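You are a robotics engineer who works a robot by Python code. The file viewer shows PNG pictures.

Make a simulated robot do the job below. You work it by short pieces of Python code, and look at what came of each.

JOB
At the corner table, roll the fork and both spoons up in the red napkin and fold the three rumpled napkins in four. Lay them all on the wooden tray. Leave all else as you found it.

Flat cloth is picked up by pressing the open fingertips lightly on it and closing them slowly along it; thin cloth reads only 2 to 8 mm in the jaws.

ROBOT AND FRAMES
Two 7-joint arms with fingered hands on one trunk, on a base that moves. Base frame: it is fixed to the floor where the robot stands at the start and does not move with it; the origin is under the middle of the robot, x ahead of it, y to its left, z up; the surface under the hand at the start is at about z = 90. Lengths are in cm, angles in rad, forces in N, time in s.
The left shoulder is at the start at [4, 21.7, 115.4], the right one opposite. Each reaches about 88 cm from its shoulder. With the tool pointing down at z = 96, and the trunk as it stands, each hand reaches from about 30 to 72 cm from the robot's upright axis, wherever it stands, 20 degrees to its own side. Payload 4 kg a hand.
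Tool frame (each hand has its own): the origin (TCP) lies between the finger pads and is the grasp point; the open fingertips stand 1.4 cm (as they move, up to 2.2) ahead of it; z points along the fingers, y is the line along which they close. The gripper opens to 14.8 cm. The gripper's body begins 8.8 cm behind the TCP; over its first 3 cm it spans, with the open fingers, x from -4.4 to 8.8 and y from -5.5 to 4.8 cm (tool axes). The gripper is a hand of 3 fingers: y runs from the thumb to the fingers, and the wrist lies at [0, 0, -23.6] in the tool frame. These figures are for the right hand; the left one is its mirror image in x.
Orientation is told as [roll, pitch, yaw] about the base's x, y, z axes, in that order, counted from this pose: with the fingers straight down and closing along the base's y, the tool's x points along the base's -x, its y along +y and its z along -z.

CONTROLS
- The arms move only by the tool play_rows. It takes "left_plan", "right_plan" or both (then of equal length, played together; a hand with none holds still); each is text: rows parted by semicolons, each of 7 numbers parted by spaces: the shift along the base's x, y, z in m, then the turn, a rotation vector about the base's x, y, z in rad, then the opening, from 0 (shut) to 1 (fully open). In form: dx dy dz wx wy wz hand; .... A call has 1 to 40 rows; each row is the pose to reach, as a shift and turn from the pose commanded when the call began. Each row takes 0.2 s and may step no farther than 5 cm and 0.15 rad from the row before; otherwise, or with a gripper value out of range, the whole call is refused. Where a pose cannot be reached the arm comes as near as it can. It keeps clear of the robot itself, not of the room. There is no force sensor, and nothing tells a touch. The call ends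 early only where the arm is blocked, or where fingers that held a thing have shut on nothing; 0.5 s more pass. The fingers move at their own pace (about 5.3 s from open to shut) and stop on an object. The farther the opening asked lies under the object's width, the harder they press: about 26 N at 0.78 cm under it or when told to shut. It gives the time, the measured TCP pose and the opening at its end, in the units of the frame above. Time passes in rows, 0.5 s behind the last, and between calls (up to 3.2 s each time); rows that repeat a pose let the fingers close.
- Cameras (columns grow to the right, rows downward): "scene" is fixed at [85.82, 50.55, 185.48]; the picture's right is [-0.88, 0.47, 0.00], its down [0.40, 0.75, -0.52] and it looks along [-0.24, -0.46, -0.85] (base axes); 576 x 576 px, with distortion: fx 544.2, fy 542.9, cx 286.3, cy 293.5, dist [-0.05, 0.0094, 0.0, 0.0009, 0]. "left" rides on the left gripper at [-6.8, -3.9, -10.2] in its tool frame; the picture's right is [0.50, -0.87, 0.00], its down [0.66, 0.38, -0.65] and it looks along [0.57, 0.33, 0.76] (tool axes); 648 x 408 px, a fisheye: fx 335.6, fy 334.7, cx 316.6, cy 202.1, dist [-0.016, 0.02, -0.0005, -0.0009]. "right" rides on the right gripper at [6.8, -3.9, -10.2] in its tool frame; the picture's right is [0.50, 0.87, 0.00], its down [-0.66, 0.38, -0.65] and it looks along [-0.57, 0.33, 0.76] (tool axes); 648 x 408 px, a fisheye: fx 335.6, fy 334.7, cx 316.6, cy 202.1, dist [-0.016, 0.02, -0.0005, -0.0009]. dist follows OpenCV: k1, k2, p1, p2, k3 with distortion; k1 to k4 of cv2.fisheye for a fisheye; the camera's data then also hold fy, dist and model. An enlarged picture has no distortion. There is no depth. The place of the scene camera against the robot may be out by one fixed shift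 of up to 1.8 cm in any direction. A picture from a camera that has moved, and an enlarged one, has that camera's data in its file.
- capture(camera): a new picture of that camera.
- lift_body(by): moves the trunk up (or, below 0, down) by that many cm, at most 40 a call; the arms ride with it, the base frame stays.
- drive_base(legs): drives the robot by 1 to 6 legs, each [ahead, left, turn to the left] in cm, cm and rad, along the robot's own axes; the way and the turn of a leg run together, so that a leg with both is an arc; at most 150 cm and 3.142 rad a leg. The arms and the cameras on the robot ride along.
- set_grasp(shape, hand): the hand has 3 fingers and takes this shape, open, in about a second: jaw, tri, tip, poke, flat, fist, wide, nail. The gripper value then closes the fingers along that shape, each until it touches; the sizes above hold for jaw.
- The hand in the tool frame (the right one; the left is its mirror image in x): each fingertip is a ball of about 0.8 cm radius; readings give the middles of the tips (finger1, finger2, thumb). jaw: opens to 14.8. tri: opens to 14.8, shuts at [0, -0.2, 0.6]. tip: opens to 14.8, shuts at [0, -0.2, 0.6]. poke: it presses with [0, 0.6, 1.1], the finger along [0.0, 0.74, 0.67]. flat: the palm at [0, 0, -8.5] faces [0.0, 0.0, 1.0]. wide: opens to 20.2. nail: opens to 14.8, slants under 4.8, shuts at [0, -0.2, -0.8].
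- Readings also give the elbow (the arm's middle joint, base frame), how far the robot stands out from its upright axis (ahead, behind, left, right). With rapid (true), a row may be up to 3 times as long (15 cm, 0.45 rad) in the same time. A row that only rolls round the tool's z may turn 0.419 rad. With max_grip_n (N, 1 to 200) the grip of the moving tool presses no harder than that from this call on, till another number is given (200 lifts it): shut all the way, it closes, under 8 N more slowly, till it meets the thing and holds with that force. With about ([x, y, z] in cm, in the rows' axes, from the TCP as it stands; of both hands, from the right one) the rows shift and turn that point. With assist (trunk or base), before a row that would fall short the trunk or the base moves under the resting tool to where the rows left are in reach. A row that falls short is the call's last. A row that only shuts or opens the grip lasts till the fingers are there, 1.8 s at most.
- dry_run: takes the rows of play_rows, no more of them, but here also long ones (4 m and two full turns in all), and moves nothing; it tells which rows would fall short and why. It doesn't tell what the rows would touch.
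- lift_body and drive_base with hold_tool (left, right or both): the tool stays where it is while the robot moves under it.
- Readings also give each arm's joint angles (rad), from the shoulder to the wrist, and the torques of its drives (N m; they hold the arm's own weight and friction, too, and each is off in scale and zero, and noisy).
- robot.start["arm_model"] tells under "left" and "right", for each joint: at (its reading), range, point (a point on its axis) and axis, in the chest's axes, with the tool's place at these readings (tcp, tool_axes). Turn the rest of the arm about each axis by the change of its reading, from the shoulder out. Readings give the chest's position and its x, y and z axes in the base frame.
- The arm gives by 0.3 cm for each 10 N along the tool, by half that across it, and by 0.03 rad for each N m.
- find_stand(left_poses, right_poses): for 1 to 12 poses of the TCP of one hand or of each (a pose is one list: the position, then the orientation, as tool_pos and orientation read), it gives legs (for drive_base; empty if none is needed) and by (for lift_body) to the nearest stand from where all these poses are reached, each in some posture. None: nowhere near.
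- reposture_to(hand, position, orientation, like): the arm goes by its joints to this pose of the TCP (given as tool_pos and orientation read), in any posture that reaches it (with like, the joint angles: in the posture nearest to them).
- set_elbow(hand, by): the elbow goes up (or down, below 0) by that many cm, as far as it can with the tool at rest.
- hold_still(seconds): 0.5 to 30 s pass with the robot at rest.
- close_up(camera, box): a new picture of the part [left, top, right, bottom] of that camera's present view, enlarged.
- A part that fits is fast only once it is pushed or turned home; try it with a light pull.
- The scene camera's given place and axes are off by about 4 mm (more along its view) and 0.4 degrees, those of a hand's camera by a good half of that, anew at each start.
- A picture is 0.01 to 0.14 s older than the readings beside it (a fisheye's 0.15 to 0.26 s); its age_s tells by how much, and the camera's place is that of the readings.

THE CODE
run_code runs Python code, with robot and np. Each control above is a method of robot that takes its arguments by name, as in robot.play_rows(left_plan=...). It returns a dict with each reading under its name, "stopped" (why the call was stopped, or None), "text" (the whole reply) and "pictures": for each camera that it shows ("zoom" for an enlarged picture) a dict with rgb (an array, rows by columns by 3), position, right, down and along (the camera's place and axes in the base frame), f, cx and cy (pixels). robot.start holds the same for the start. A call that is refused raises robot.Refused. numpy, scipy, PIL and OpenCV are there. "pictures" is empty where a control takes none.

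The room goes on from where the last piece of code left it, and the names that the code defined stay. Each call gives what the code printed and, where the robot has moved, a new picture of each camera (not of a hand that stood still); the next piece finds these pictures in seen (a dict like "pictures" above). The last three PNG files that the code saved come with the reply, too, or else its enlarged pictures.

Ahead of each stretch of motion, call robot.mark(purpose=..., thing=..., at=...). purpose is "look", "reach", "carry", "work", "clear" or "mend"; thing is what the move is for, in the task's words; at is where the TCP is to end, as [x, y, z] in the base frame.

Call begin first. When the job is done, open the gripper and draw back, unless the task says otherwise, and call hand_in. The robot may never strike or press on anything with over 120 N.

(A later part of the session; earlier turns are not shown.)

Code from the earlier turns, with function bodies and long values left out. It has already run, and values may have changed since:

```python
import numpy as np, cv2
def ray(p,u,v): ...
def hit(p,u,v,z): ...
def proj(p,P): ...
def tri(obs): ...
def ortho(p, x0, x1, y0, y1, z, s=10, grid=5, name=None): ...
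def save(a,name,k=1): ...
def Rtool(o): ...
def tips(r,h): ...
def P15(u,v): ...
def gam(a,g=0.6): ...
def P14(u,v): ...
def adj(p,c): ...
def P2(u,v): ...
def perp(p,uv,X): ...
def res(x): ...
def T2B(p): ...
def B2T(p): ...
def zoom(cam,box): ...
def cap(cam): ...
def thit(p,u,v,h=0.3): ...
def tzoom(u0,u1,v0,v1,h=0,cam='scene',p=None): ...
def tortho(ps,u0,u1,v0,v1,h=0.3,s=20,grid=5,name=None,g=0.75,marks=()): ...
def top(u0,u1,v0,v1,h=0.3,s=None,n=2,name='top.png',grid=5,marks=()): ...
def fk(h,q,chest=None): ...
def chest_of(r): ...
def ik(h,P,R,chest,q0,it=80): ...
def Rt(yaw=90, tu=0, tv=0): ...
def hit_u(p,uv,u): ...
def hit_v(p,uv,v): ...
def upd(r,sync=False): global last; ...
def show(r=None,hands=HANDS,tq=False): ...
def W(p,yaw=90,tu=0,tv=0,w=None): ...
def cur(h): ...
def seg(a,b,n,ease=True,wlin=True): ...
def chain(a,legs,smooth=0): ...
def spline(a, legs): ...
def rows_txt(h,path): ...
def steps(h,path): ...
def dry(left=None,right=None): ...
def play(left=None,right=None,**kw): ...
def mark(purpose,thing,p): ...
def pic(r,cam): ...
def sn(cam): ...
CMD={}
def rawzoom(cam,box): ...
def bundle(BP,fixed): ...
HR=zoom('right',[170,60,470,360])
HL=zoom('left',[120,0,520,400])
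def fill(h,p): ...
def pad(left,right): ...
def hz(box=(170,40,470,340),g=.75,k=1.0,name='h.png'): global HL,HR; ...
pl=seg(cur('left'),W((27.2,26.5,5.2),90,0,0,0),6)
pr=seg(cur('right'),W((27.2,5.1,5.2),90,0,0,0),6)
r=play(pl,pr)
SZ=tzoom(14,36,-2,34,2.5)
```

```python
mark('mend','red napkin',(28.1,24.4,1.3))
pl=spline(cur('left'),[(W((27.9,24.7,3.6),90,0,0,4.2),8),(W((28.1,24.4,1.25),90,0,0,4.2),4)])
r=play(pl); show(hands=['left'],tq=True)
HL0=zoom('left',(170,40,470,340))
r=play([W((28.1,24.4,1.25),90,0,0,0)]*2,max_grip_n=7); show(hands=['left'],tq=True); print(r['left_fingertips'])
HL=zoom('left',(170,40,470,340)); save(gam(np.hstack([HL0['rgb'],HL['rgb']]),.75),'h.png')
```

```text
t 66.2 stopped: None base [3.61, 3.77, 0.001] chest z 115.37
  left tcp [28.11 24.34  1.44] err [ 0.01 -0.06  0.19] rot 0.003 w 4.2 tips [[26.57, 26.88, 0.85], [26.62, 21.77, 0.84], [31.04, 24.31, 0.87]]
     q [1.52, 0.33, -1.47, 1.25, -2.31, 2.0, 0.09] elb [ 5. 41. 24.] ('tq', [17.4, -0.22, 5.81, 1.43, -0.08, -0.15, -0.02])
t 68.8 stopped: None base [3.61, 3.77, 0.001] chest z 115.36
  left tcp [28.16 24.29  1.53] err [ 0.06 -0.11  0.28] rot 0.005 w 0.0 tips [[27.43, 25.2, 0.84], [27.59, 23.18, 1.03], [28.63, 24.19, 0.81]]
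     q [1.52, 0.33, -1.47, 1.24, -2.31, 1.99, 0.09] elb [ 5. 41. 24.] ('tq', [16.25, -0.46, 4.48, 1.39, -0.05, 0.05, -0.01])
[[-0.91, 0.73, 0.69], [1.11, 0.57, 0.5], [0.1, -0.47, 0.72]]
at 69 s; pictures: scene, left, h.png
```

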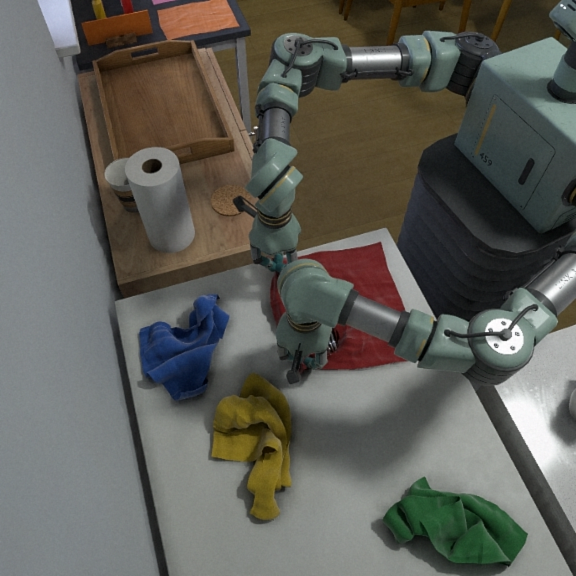

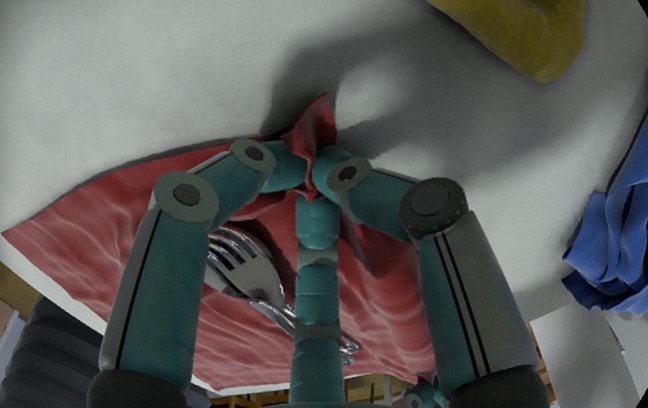

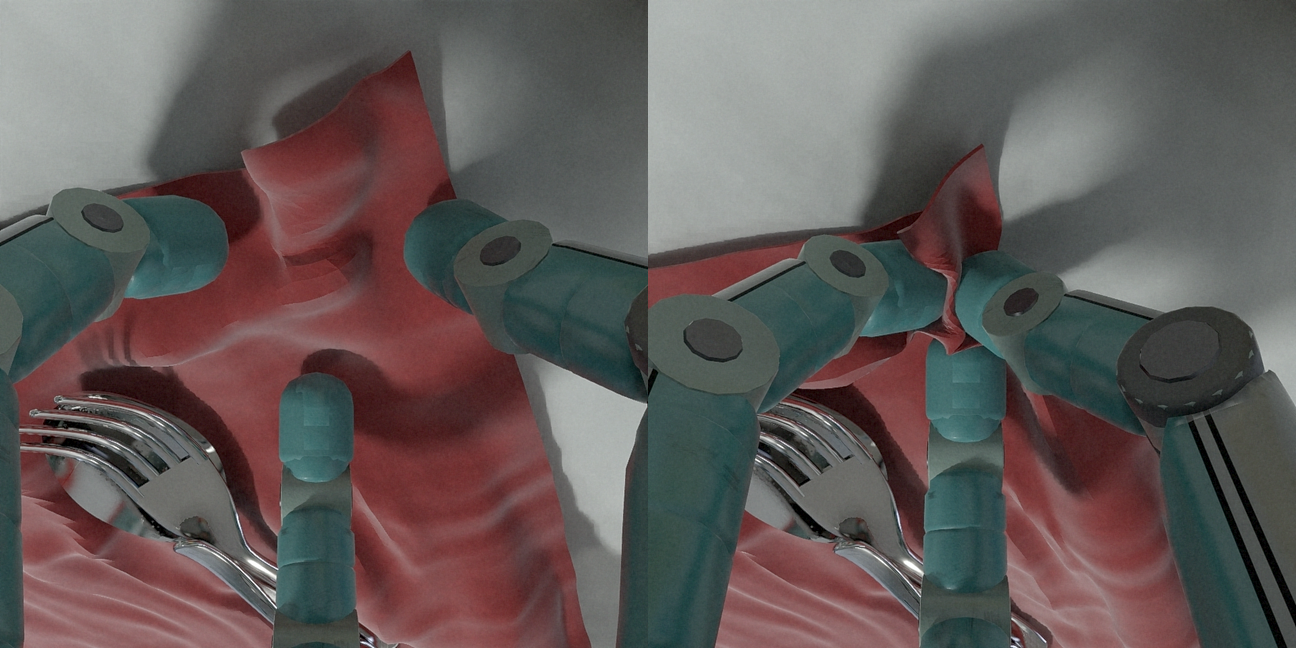

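```python
mark('work','red napkin',(20.5,25.6,5.6))
pl=spline(cur('left'),[(W((26.6,25.2,4.8),90,3,0,0),5),(W((23.5,25.6,6.0),90,12,0,0),4),(W((20.3,25.6,5.8),90,22,0,0),5)])
pr=spline(cur('right'),[(W((26.6,5.6,5.0),90,3,0,0),5),(W((23.5,5.9,5.7),90,12,0,0),4),(W((20.3,5.9,5.2),90,22,0,0),5)])
r=play(pl,pr); show()
hz((140,0,500,360))
SZ=tzoom(12,32,-2,34,2.5); save(gam(SZ['rgb'],.8),'b.png',1.4)
```

```text
t 72.1 stopped: None base [3.6, 3.77, 0.001] chest z 115.4
  left tcp [20.28 25.54  5.81] err [-0.02 -0.06  0.01] rot 0.004 w 0.0 tips [[19.87, 26.45, 4.9], [19.94, 24.43, 5.13], [20.99, 25.44, 5.32]]
     q [1.48, 0.64, -1.36, 2.04, -2.58, 1.96, 0.55] elb [-1. 50. 23.] 
  right tcp [20.22  5.95  5.09] err [-0.08  0.05 -0.11] rot 0.001 w 0.03 tips [[19.79, 5.26, 4.31], [19.69, 6.66, 4.72], [20.96, 6.0, 4.63]]
     q [1.78, 0.38, -1.76, 2.04, -2.39, 1.79, 1.29] elb [ 14. -22.  32.]
at 72 s; pictures: scene, right, left, h.png, b.png
```

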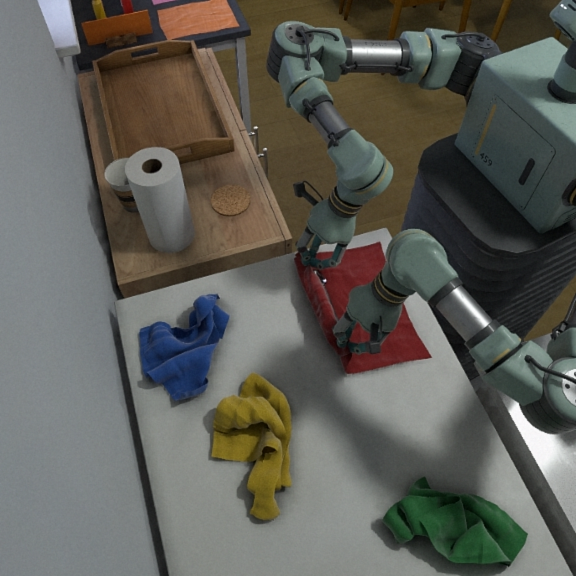

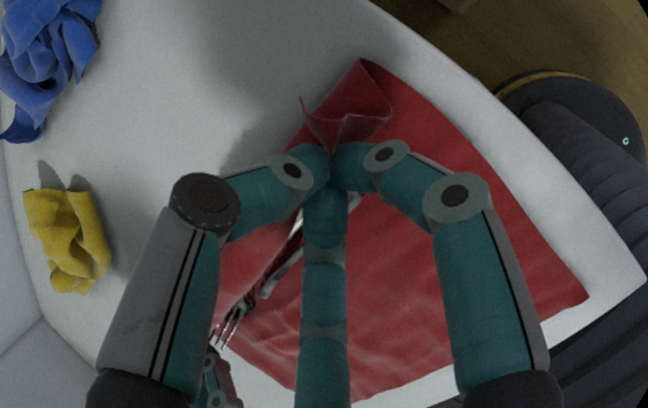

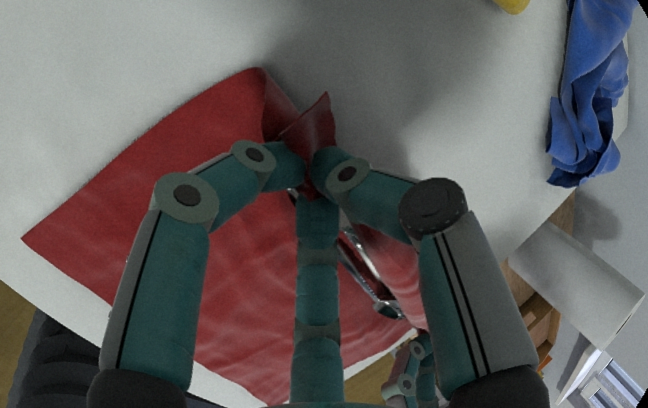

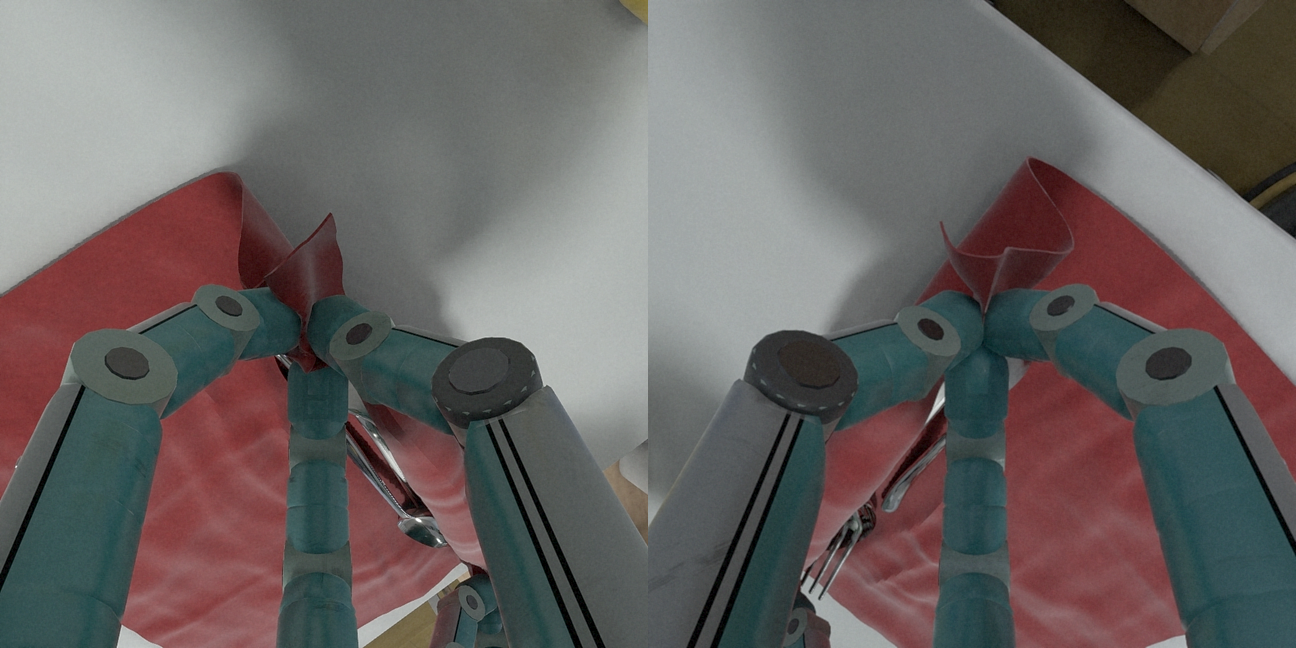

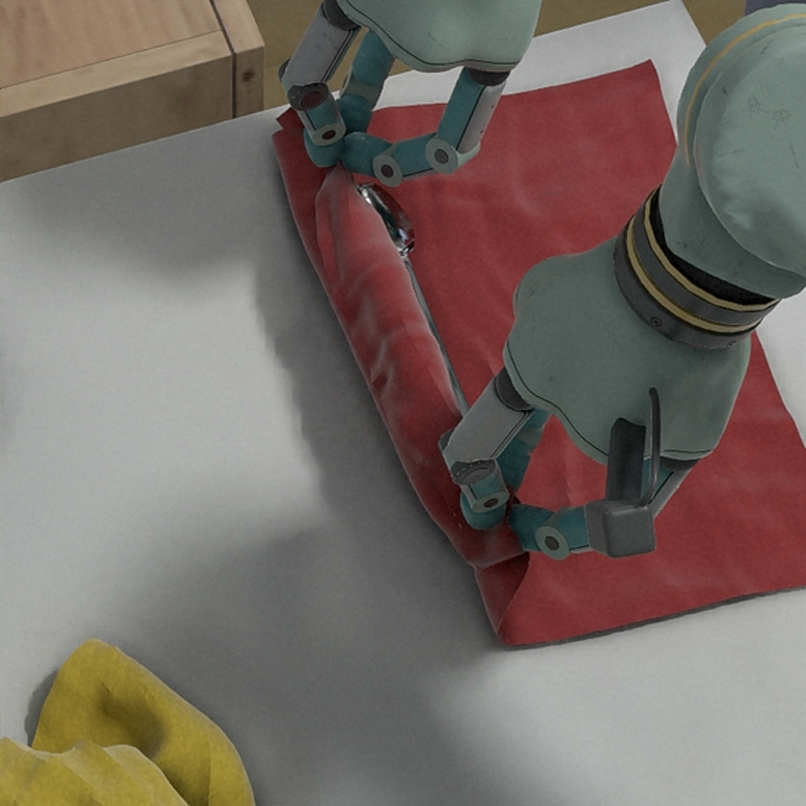

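```python
mark('work','red napkin',(16.6,25.6,3))
pl=spline(cur('left'),[(W((18.0,25.6,4.8),90,27,0,0),4),(W((16.4,25.6,2.9),90,32,0,0),4)])
pr=spline(cur('right'),[(W((18.0,5.9,4.2),90,27,0,0),4),(W((16.4,5.9,2.6),90,32,0,0),4)])
d=dry(pl,pr)
if 'every row' in d['text']:
    r=play(pl,pr); show()
hz((140,0,500,360))
ps,_=top(0,30,-2,34,h=1.5,n=1,s=28,grid=2)
```

```text
left 8 rows, max step 0.67 cm 0.022 rad
right 8 rows, max step 0.67 cm 0.022 rad
every row is in reach
left fingertips at the last pose, as now bent (base frame): [[51.6, 18.3, 92.0], [51.3, 16.4, 92.2], [52.4, 17.3, 92.6]]
right fingertips at the last pose, as now bent (base frame): [[48.1, -2.7, 91.7], [48.1, -1.3, 92.1], [49.3, -2.2, 92.2]]
t 74.4 stopped: None base [3.6, 3.77, 0.001] chest z 115.22
  left tcp [16.39 25.59  2.92] err [-0.01 -0.01  0.02] rot 0.006 w 0.0 tips [[16.15, 26.5, 1.95], [16.18, 24.48, 2.19], [17.17, 25.49, 2.56]]
     q [1.43, 0.72, -1.48, 2.33, -2.82, 1.9, 0.81] elb [-3. 53. 21.] 
  right tcp [16.26  5.93  2.49] err [-0.14  0.03 -0.11] rot 0.004 w 0.03 tips [[15.98, 5.24, 1.65], [15.8, 6.64, 2.04], [17.07, 5.98, 2.17]]
     q [1.77, 0.29, -1.88, 2.27, -2.68, 1.91, 1.58] elb [ 15. -18.  31.]
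at 75 s; pictures: scene, right, left, h.png, top.png
```

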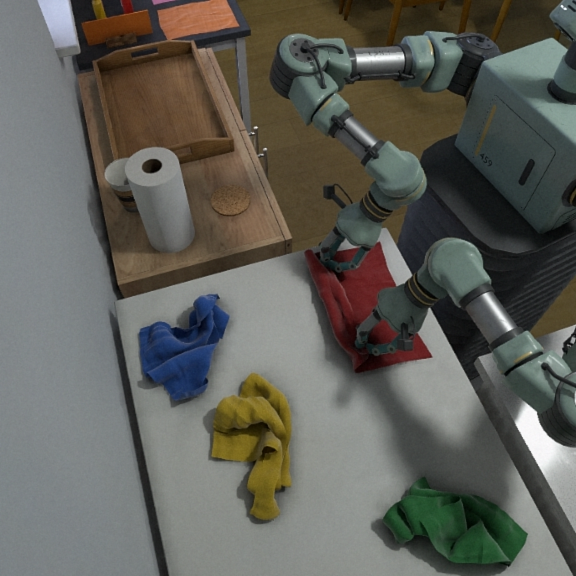

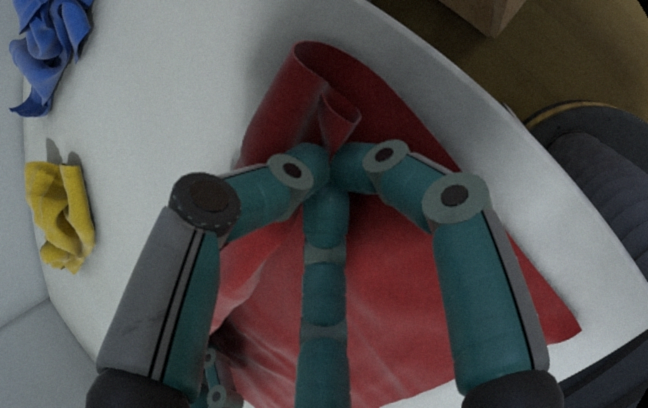

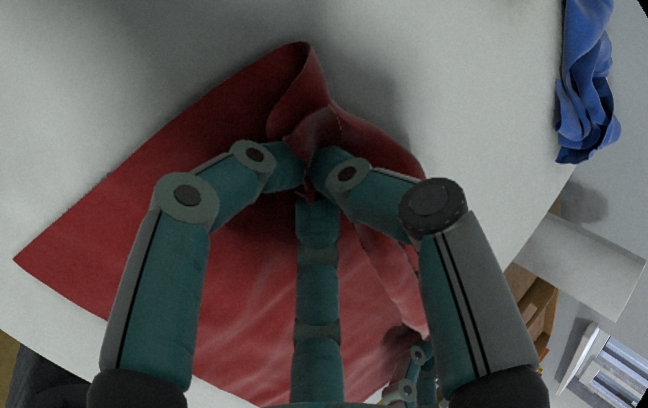

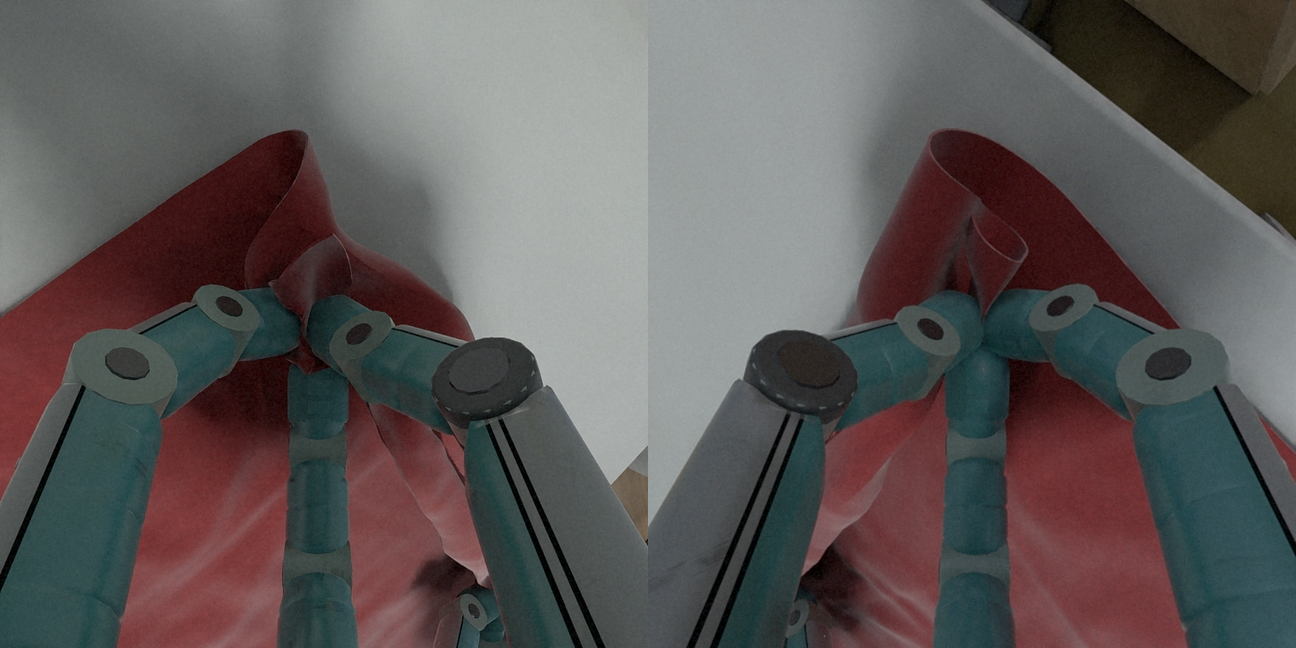

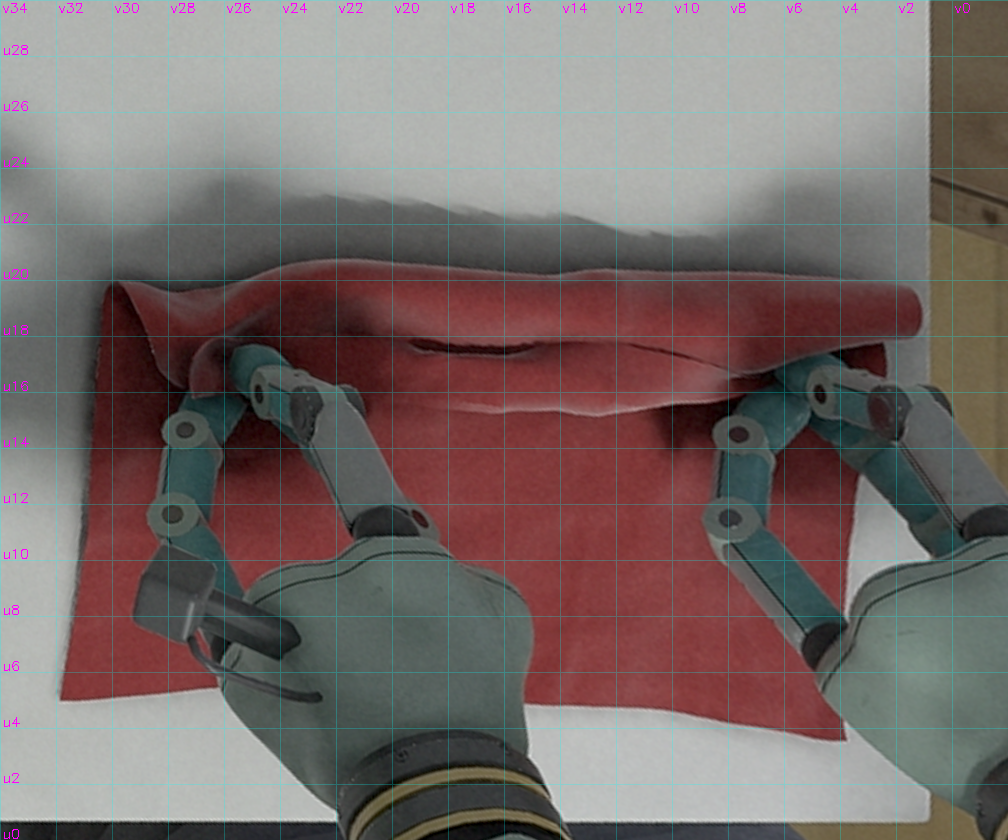

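```python
mark('clear','red napkin',(9,27,8))
r=play([W((16.2,25.7,2.7),90,32,0,0),W((16.2,25.7,2.7),90,32,0,3.2)],[W((16.1,5.8,2.5),90,32,0,0),W((16.1,5.8,2.5),90,32,0,3.2)])
pl=spline(cur('left'),[(W((14.6,26.2,5.6),90,24,0,4.0),4),(W((9,28,7.5),90,5,-8,4.2),7)])
pr=spline(cur('right'),[(W((14.6,5.6,5.4),90,24,0,4.0),4),(W((8,5.5,7.5),90,5,8,4.2),7)])
d=dry(pl,pr)
if 'every row' in d['text']:
    r=play(pl,pr); show()
hz((140,0,500,360))
ps,_=top(0,30,-2,34,h=1.5,n=1,s=28,grid=2)
```

```text
left 11 rows, max step 1.08 cm 0.051 rad
right 11 rows, max step 1.26 cm 0.051 rad
every row is in reach
left fingertips at the last pose, as now bent (base frame): [[44.0, 23.1, 96.5], [43.3, 19.0, 97.1], [47.2, 20.5, 97.2]]
right fingertips at the last pose, as now bent (base frame): [[38.7, -2.9, 96.5], [39.3, 1.2, 97.0], [42.6, -1.4, 97.1]]
t 79.1 stopped: None base [3.6, 3.77, 0.001] chest z 115.23
  left tcp [ 8.98 28.03  7.52] err [-0.02  0.03  0.02] rot 0.001 w 4.14 tips [[7.65, 30.43, 6.38], [7.58, 25.44, 7.16], [11.96, 28.01, 7.16]]
     q [1.51, 0.83, -1.27, 2.19, -2.16, 2.0, 0.53] elb [-6. 55. 24.] 
  right tcp [7.9  5.51 7.37] err [-0.1   0.01 -0.13] rot 0.003 w 3.99 tips [[6.53, 3.26, 6.32], [6.44, 7.96, 6.98], [10.83, 5.54, 7.01]]
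     q [1.7, 0.46, -1.5, 2.28, -2.12, 1.82, 1.42] elb [ 14. -24.  30.]
at 79 s; pictures: scene, right, left, h.png, top.png
```

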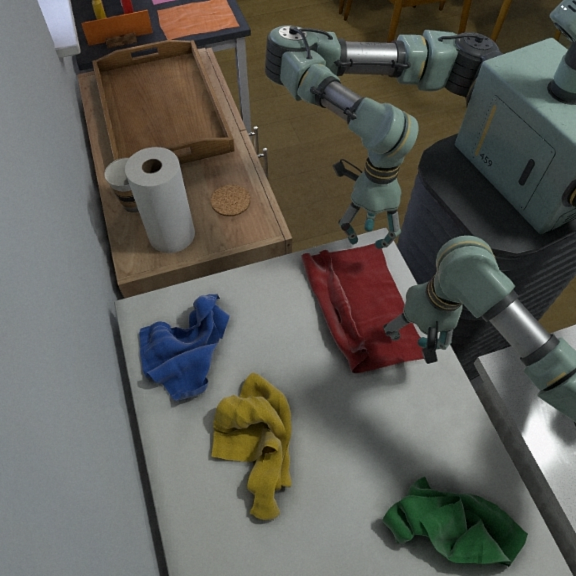

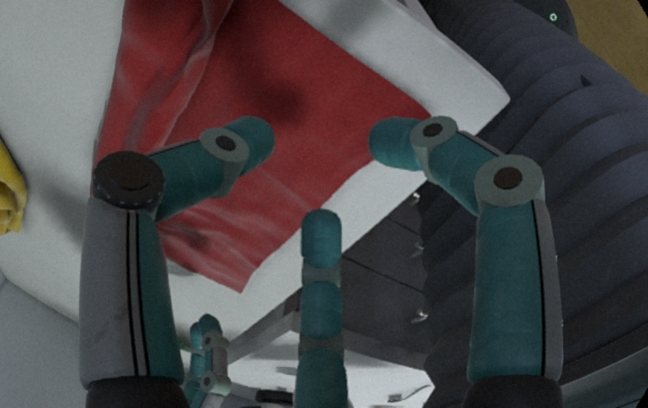

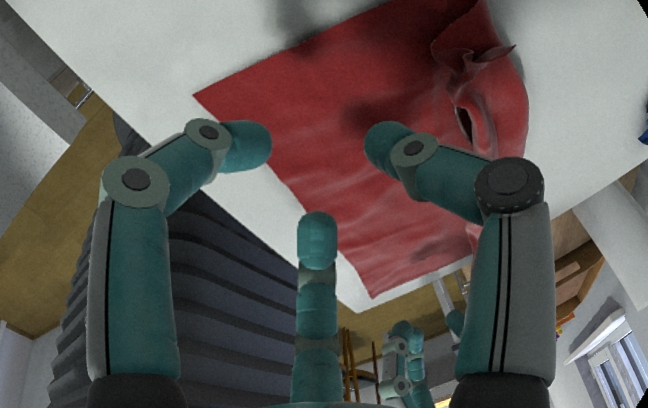

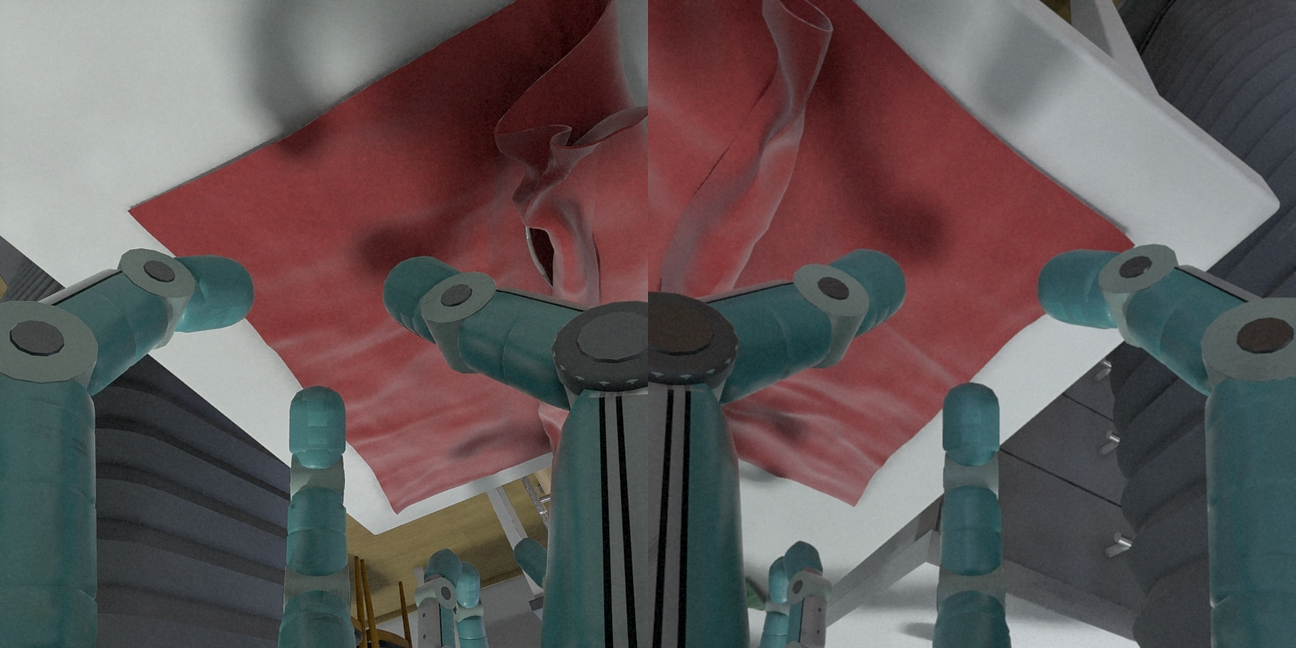

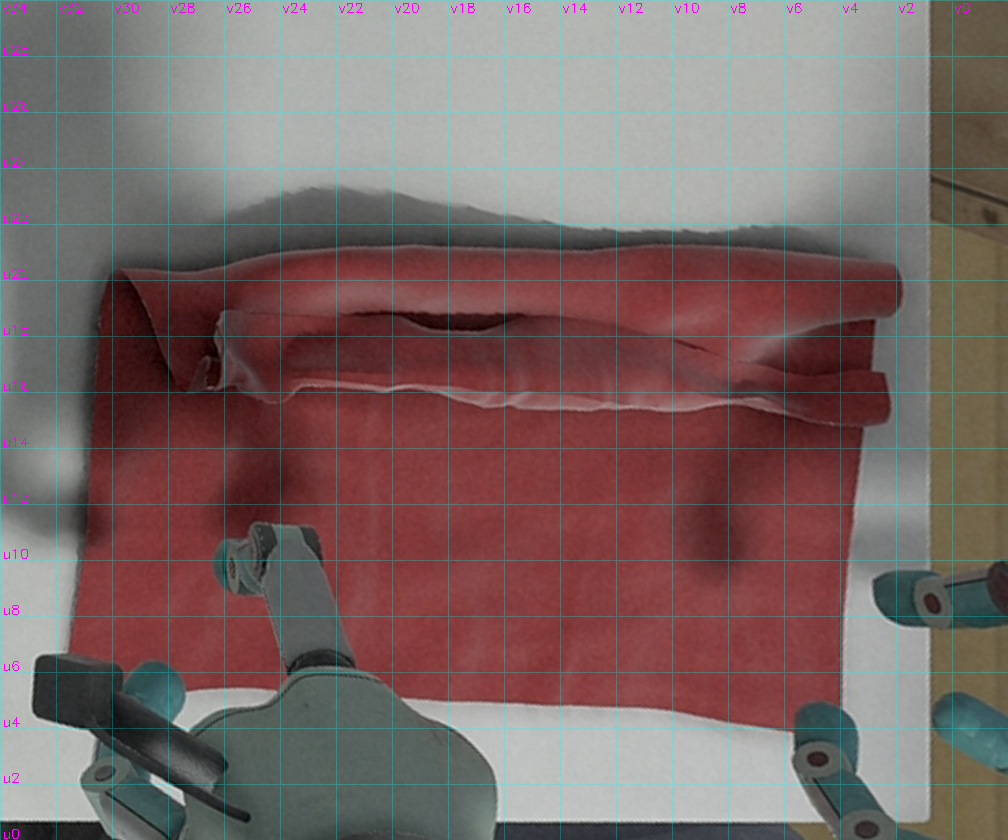

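```python
print(thit(HL,130,210,.3),thit(HL,250,325,.3),thit(HR,485,241,.3),thit(HR,390,322,.3),thit(HR,325,378,.3))
gl=(6.5,27.3,1.2); gr=(5.6,7.9,1.2)
mark('reach','red napkin',gl)
pl=spline(cur('left'),[(W((6.7,27.4,3.5),92,0,-1,3.7),5),(W(gl,92,0.5,0,3.7),4)])
pr=spline(cur('right'),[(W((5.8,7.7,3.5),83,0,1,3.7),5),(W(gr,82,0.5,0,3.7),4)])
r=play(pl,pr); show(tq=True)
hz(name='h0.png')
```

```text
[ 4.49127807 31.55381049  0.3       ] [ 4.86094623 24.77014741  0.3       ] [3.16267298 3.24311174 0.3       ] [3.72937217 8.40858977 0.3       ] [ 4.2384339  13.27988466  0.3       ]
t 81.5 stopped: None base [3.6, 3.77, 0.001] chest z 115.24
  left tcp [ 6.42 27.25  1.38] err [-0.08 -0.05  0.18] rot 0.003 w 3.87 tips [[5.0, 29.54, 0.85], [5.33, 24.9, 0.91], [9.12, 27.34, 0.86]]
     q [1.46, 0.75, -1.42, 2.24, -2.3, 2.06, 0.66] elb [-4. 53. 22.] ('tq', [12.61, -0.22, 4.64, 0.75, 0.02, -0.1, -0.09])
  right tcp [5.51 7.91 1.43] err [-0.09  0.01  0.23] rot 0.006 w 3.75 tips [[4.04, 5.76, 0.9], [4.53, 10.39, 0.81], [8.23, 7.58, 0.83]]
     q [1.59, 0.3, -1.6, 2.18, -2.17, 1.87, 1.58] elb [ 15. -18.  26.] ('tq', [9.66, 0.36, 4.56, -0.08, -0.43, -0.41, -0.04])
at 82 s; pictures: scene, right, left, h0.png
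```

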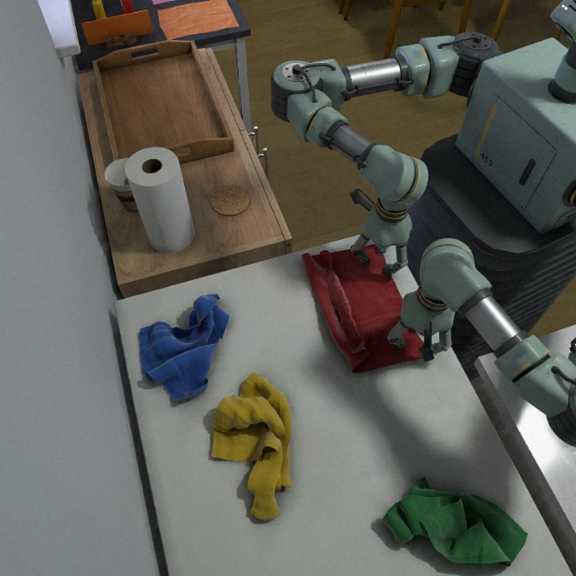

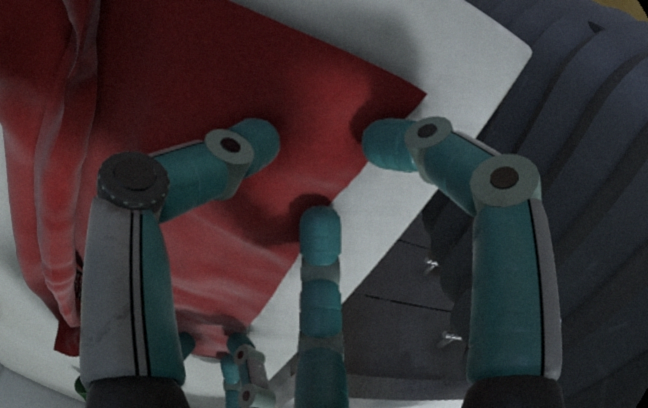

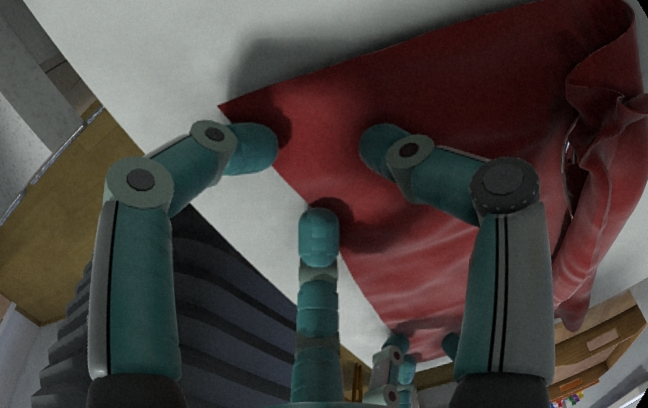

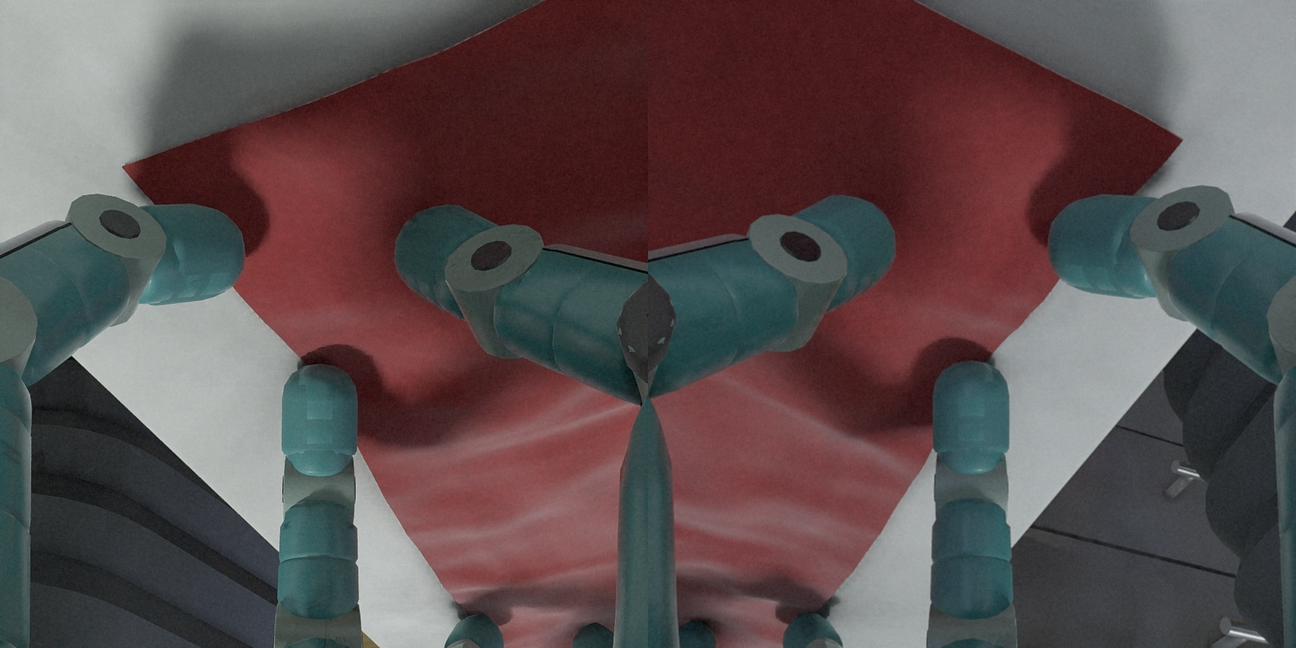

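```python
pl=seg(cur('left'),W((8.1,25.9,1.2),92,0.5,0,0),4,False,False); pr=seg(cur('right'),W((7.3,9.1,1.2),82,0.5,0,0),4,False,False)
r=play(pl+[pl[-1]]*3,pr+[pr[-1]]*3,max_grip_n=7); show(tq=True); print(r['left_fingertips'],r['right_fingertips'])
hz()
```

```text
t 83.6 stopped: None base [3.61, 3.77, 0.001] chest z 115.24
  left tcp [ 8.02 25.92  1.55] err [-0.08  0.02  0.35] rot 0.003 w 0.0 tips [[7.6, 26.5, 0.9], [7.39, 24.92, 0.85], [8.66, 25.93, 0.81]]
     q [1.46, 0.69, -1.43, 2.17, -2.3, 2.06, 0.65] elb [-2. 52. 22.] ('tq', [11.83, -0.07, 3.99, 0.89, -0.26, -0.39, -0.08])
  right tcp [7.19 9.1  1.53] err [-0.11  0.    0.33] rot 0.006 w 0.0 tips [[6.5, 8.19, 0.86], [6.77, 10.15, 0.94], [7.86, 9.01, 0.9]]
     q [1.6, 0.27, -1.61, 2.1, -2.17, 1.86, 1.53] elb [ 15. -18.  26.] ('tq', [9.73, -0.2, 4.45, 0.13, -0.07, -0.54, -0.05])
[[-0.6, 0.41, 0.65], [0.98, 0.67, 0.7], [0.01, -0.63, 0.74]] [[1.0, 0.57, 0.66], [-0.98, 0.57, 0.59], [0.0, -0.67, 0.64]]
at 84 s; pictures: scene, right, left, h.png
```

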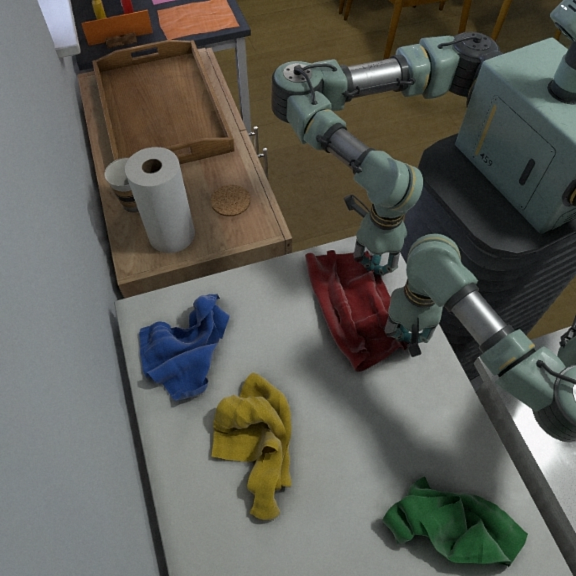

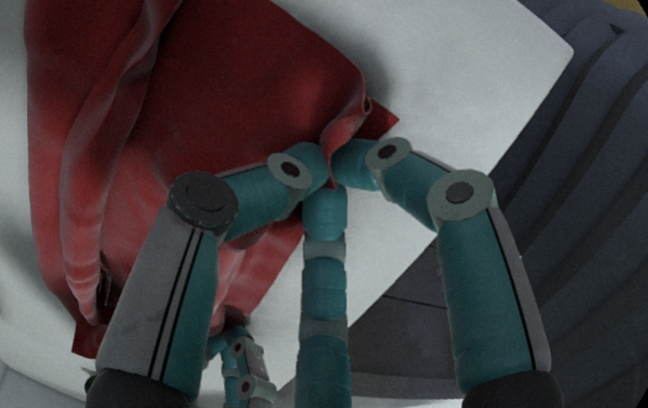

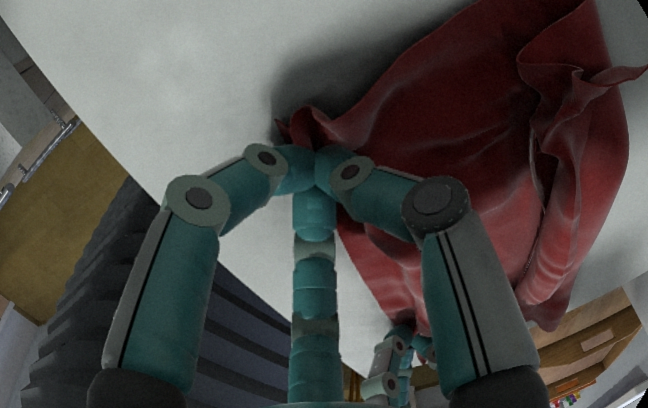

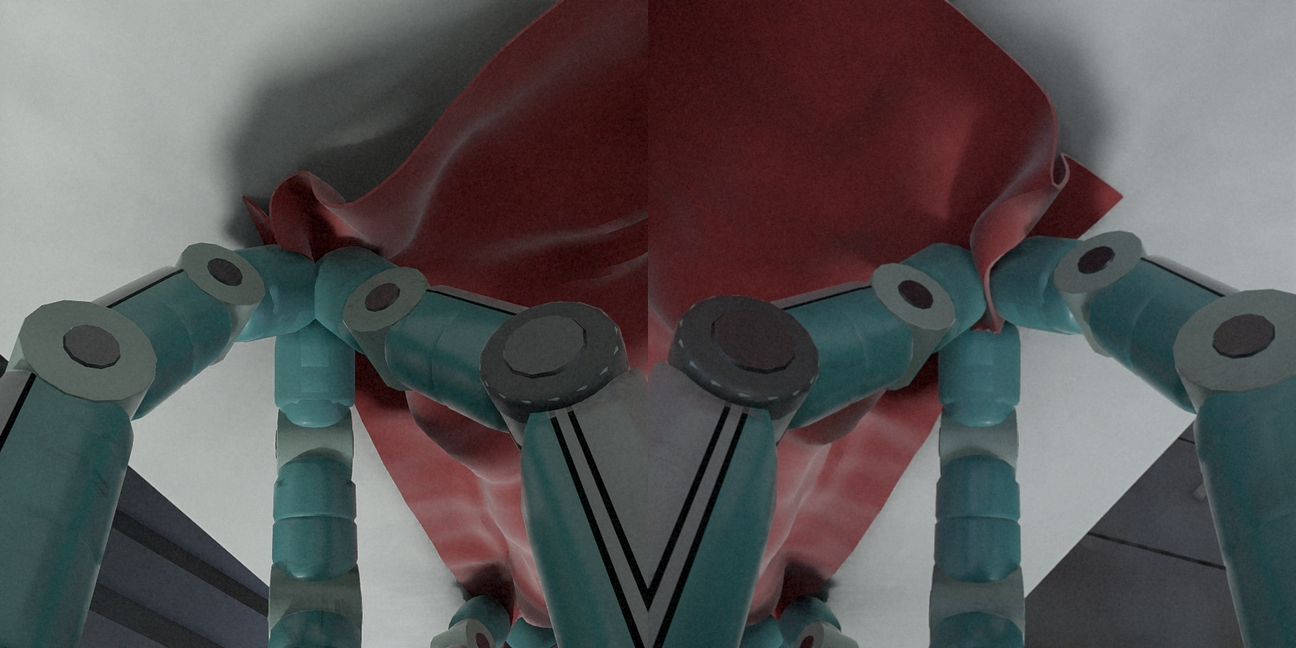

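```python
mark('work','red napkin',(24,25.9,4))
pl=seg(cur('left'),W((10.3,25.9,5.0),91,0,0,0),6); pr=seg(cur('right'),W((9.8,9.1,5.0),85,0,0,0),6)
r=play(pl,pr); show()
hz((140,0,500,360))
SZ=tzoom(2,24,0,34,2.5); save(gam(SZ['rgb'],.8),'b.png',1.4)
```

```text
t 85.6 stopped: None base [3.6, 3.77, 0.001] chest z 115.23
  left tcp [10.26 25.87  4.95] err [-0.04 -0.03 -0.05] rot 0.006 w 0.0 tips [[9.74, 26.25, 4.31], [9.62, 24.85, 4.2], [10.71, 25.85, 4.28]]
     q [1.55, 0.67, -1.42, 2.09, -2.24, 2.09, 0.56] elb [-2. 51. 25.] 
  right tcp [9.75 9.09 4.87] err [-0.05 -0.01 -0.13] rot 0.003 w 0.0 tips [[9.01, 8.22, 4.17], [9.17, 9.98, 4.22], [10.31, 9.07, 4.18]]
     q [1.68, 0.3, -1.58, 2.02, -2.07, 1.88, 1.37] elb [ 15. -18.  29.]
at 86 s; pictures: scene, right, left, h.png, b.png
```

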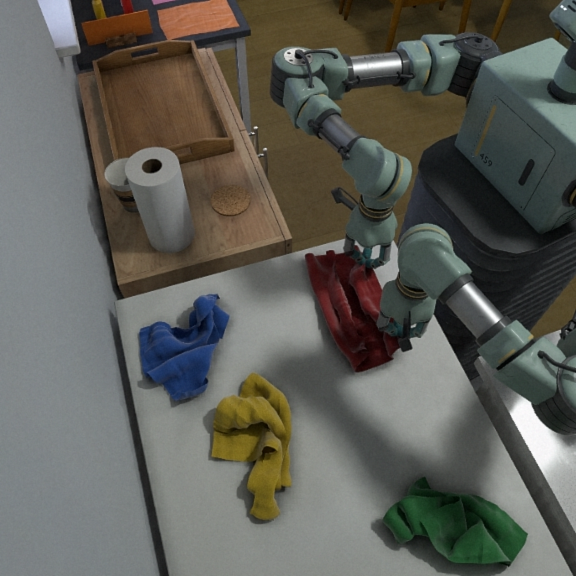

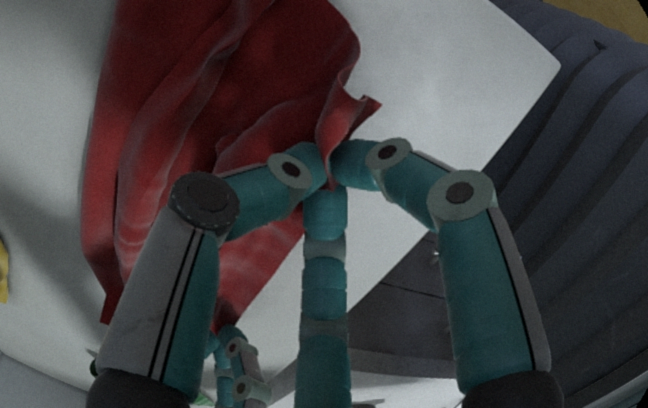

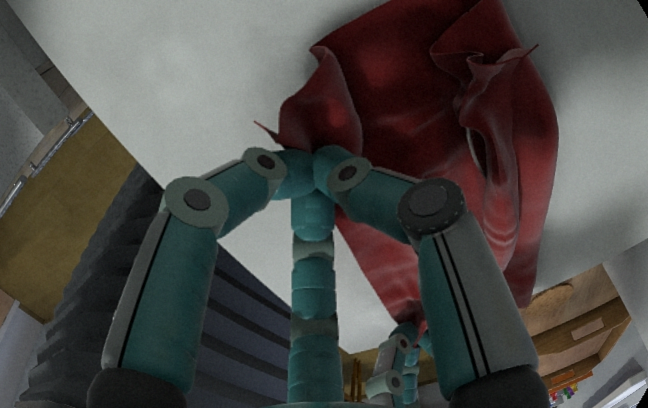

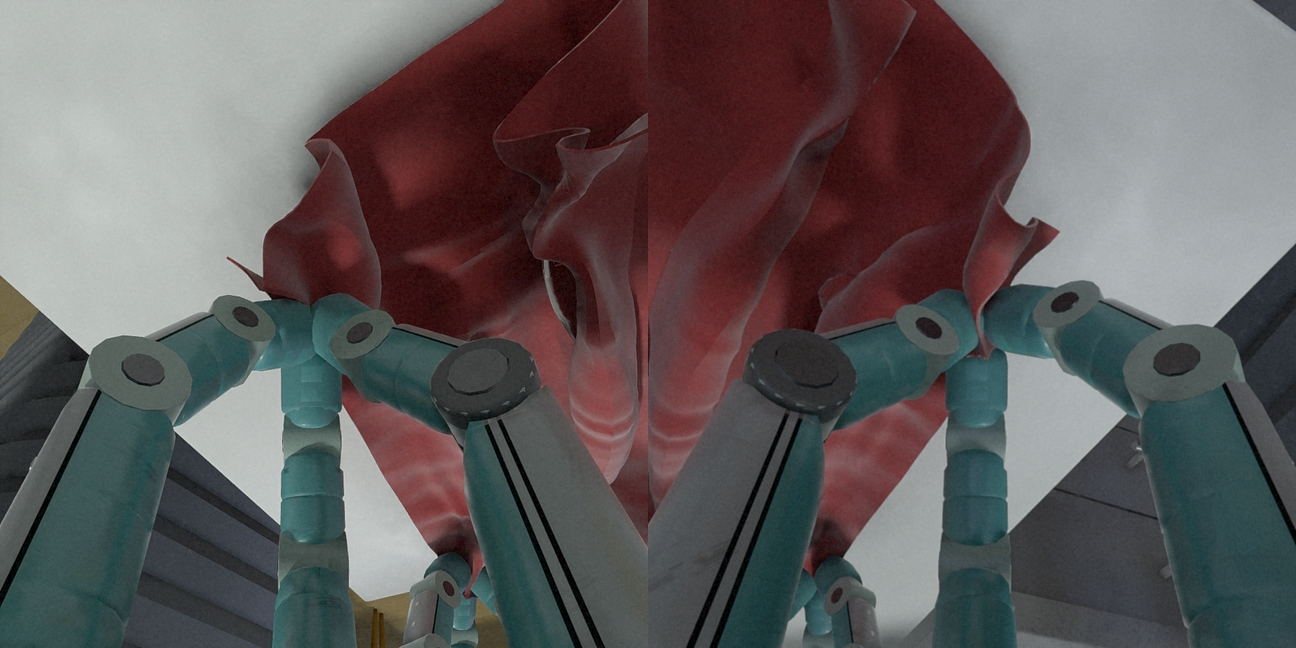

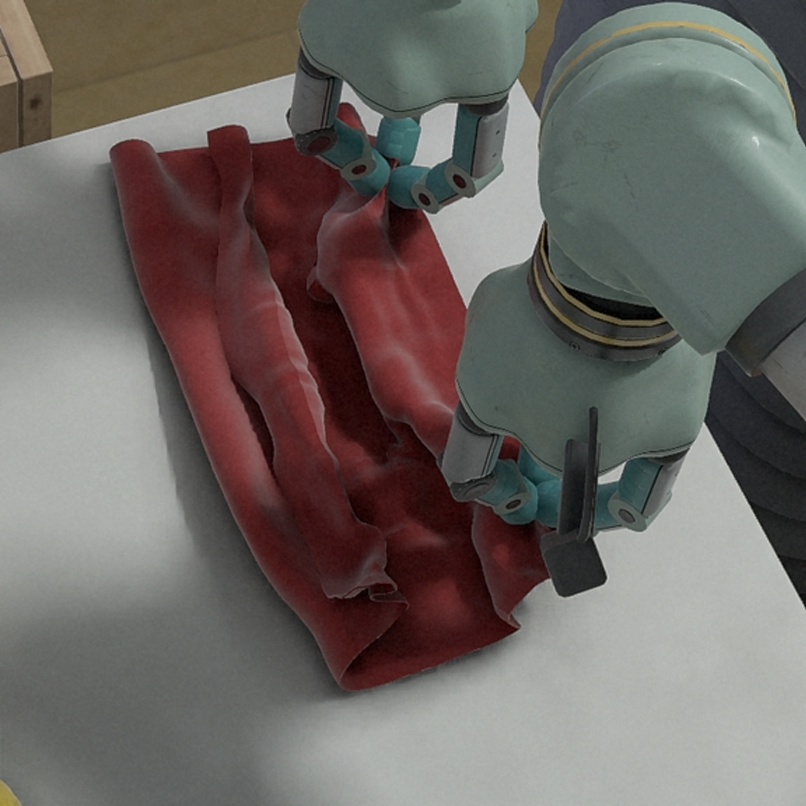

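```python
pl=spline(cur('left'),[(W((13.5,26.1,8.3),90,-4,0,0),4),(W((17.5,26.3,9.3),90,-10,0,0),4),(W((21.0,26.3,7.8),90,-17,0,0),4)])
pr=spline(cur('right'),[(W((13.3,8.9,8.6),88,-4,0,0),4),(W((17.5,8.7,9.6),90,-10,0,0),4),(W((21.2,8.7,7.8),90,-17,0,0),4)])
d=dry(pl,pr)
if 'every row' in d['text']:
    r=play(pl,pr); show()
hz((140,0,500,360))
SZ=tzoom(8,28,0,34,2.5); save(gam(SZ['rgb'],.8),'b.png',1.4)
```

```text
left 12 rows, max step 1.29 cm 0.031 rad
right 12 rows, max step 1.43 cm 0.031 rad
every row is in reach
left fingertips at the last pose, as now bent (base frame): [[55.8, 17.9, 97.4], [55.4, 16.6, 97.4], [56.6, 17.3, 97.0]]
right fingertips at the last pose, as now bent (base frame): [[52.7, -0.8, 97.3], [53.0, 0.9, 97.4], [53.9, -0.1, 96.9]]
t 89.2 stopped: None base [3.6, 3.77, 0.001] chest z 115.23
  left tcp [21.04 26.28  7.76] err [ 0.04 -0.02 -0.04] rot 0.007 w 0.0 tips [[20.35, 26.65, 7.41], [20.15, 25.48, 7.31], [21.28, 26.26, 6.99]]
     q [1.72, 0.37, -1.66, 1.25, -2.05, 2.25, -0.07] elb [ 4. 42. 30.] 
  right tcp [21.16  8.63  7.68] err [-0.04 -0.07 -0.12] rot 0.006 w 0.0 tips [[20.31, 7.77, 7.35], [20.44, 9.57, 7.23], [21.49, 8.66, 6.86]]
     q [1.74, 0.24, -1.69, 1.29, -1.79, 2.02, 0.54] elb [ 15. -16.  31.]
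at 89 s; pictures: scene, right, left, h.png, b.png
```

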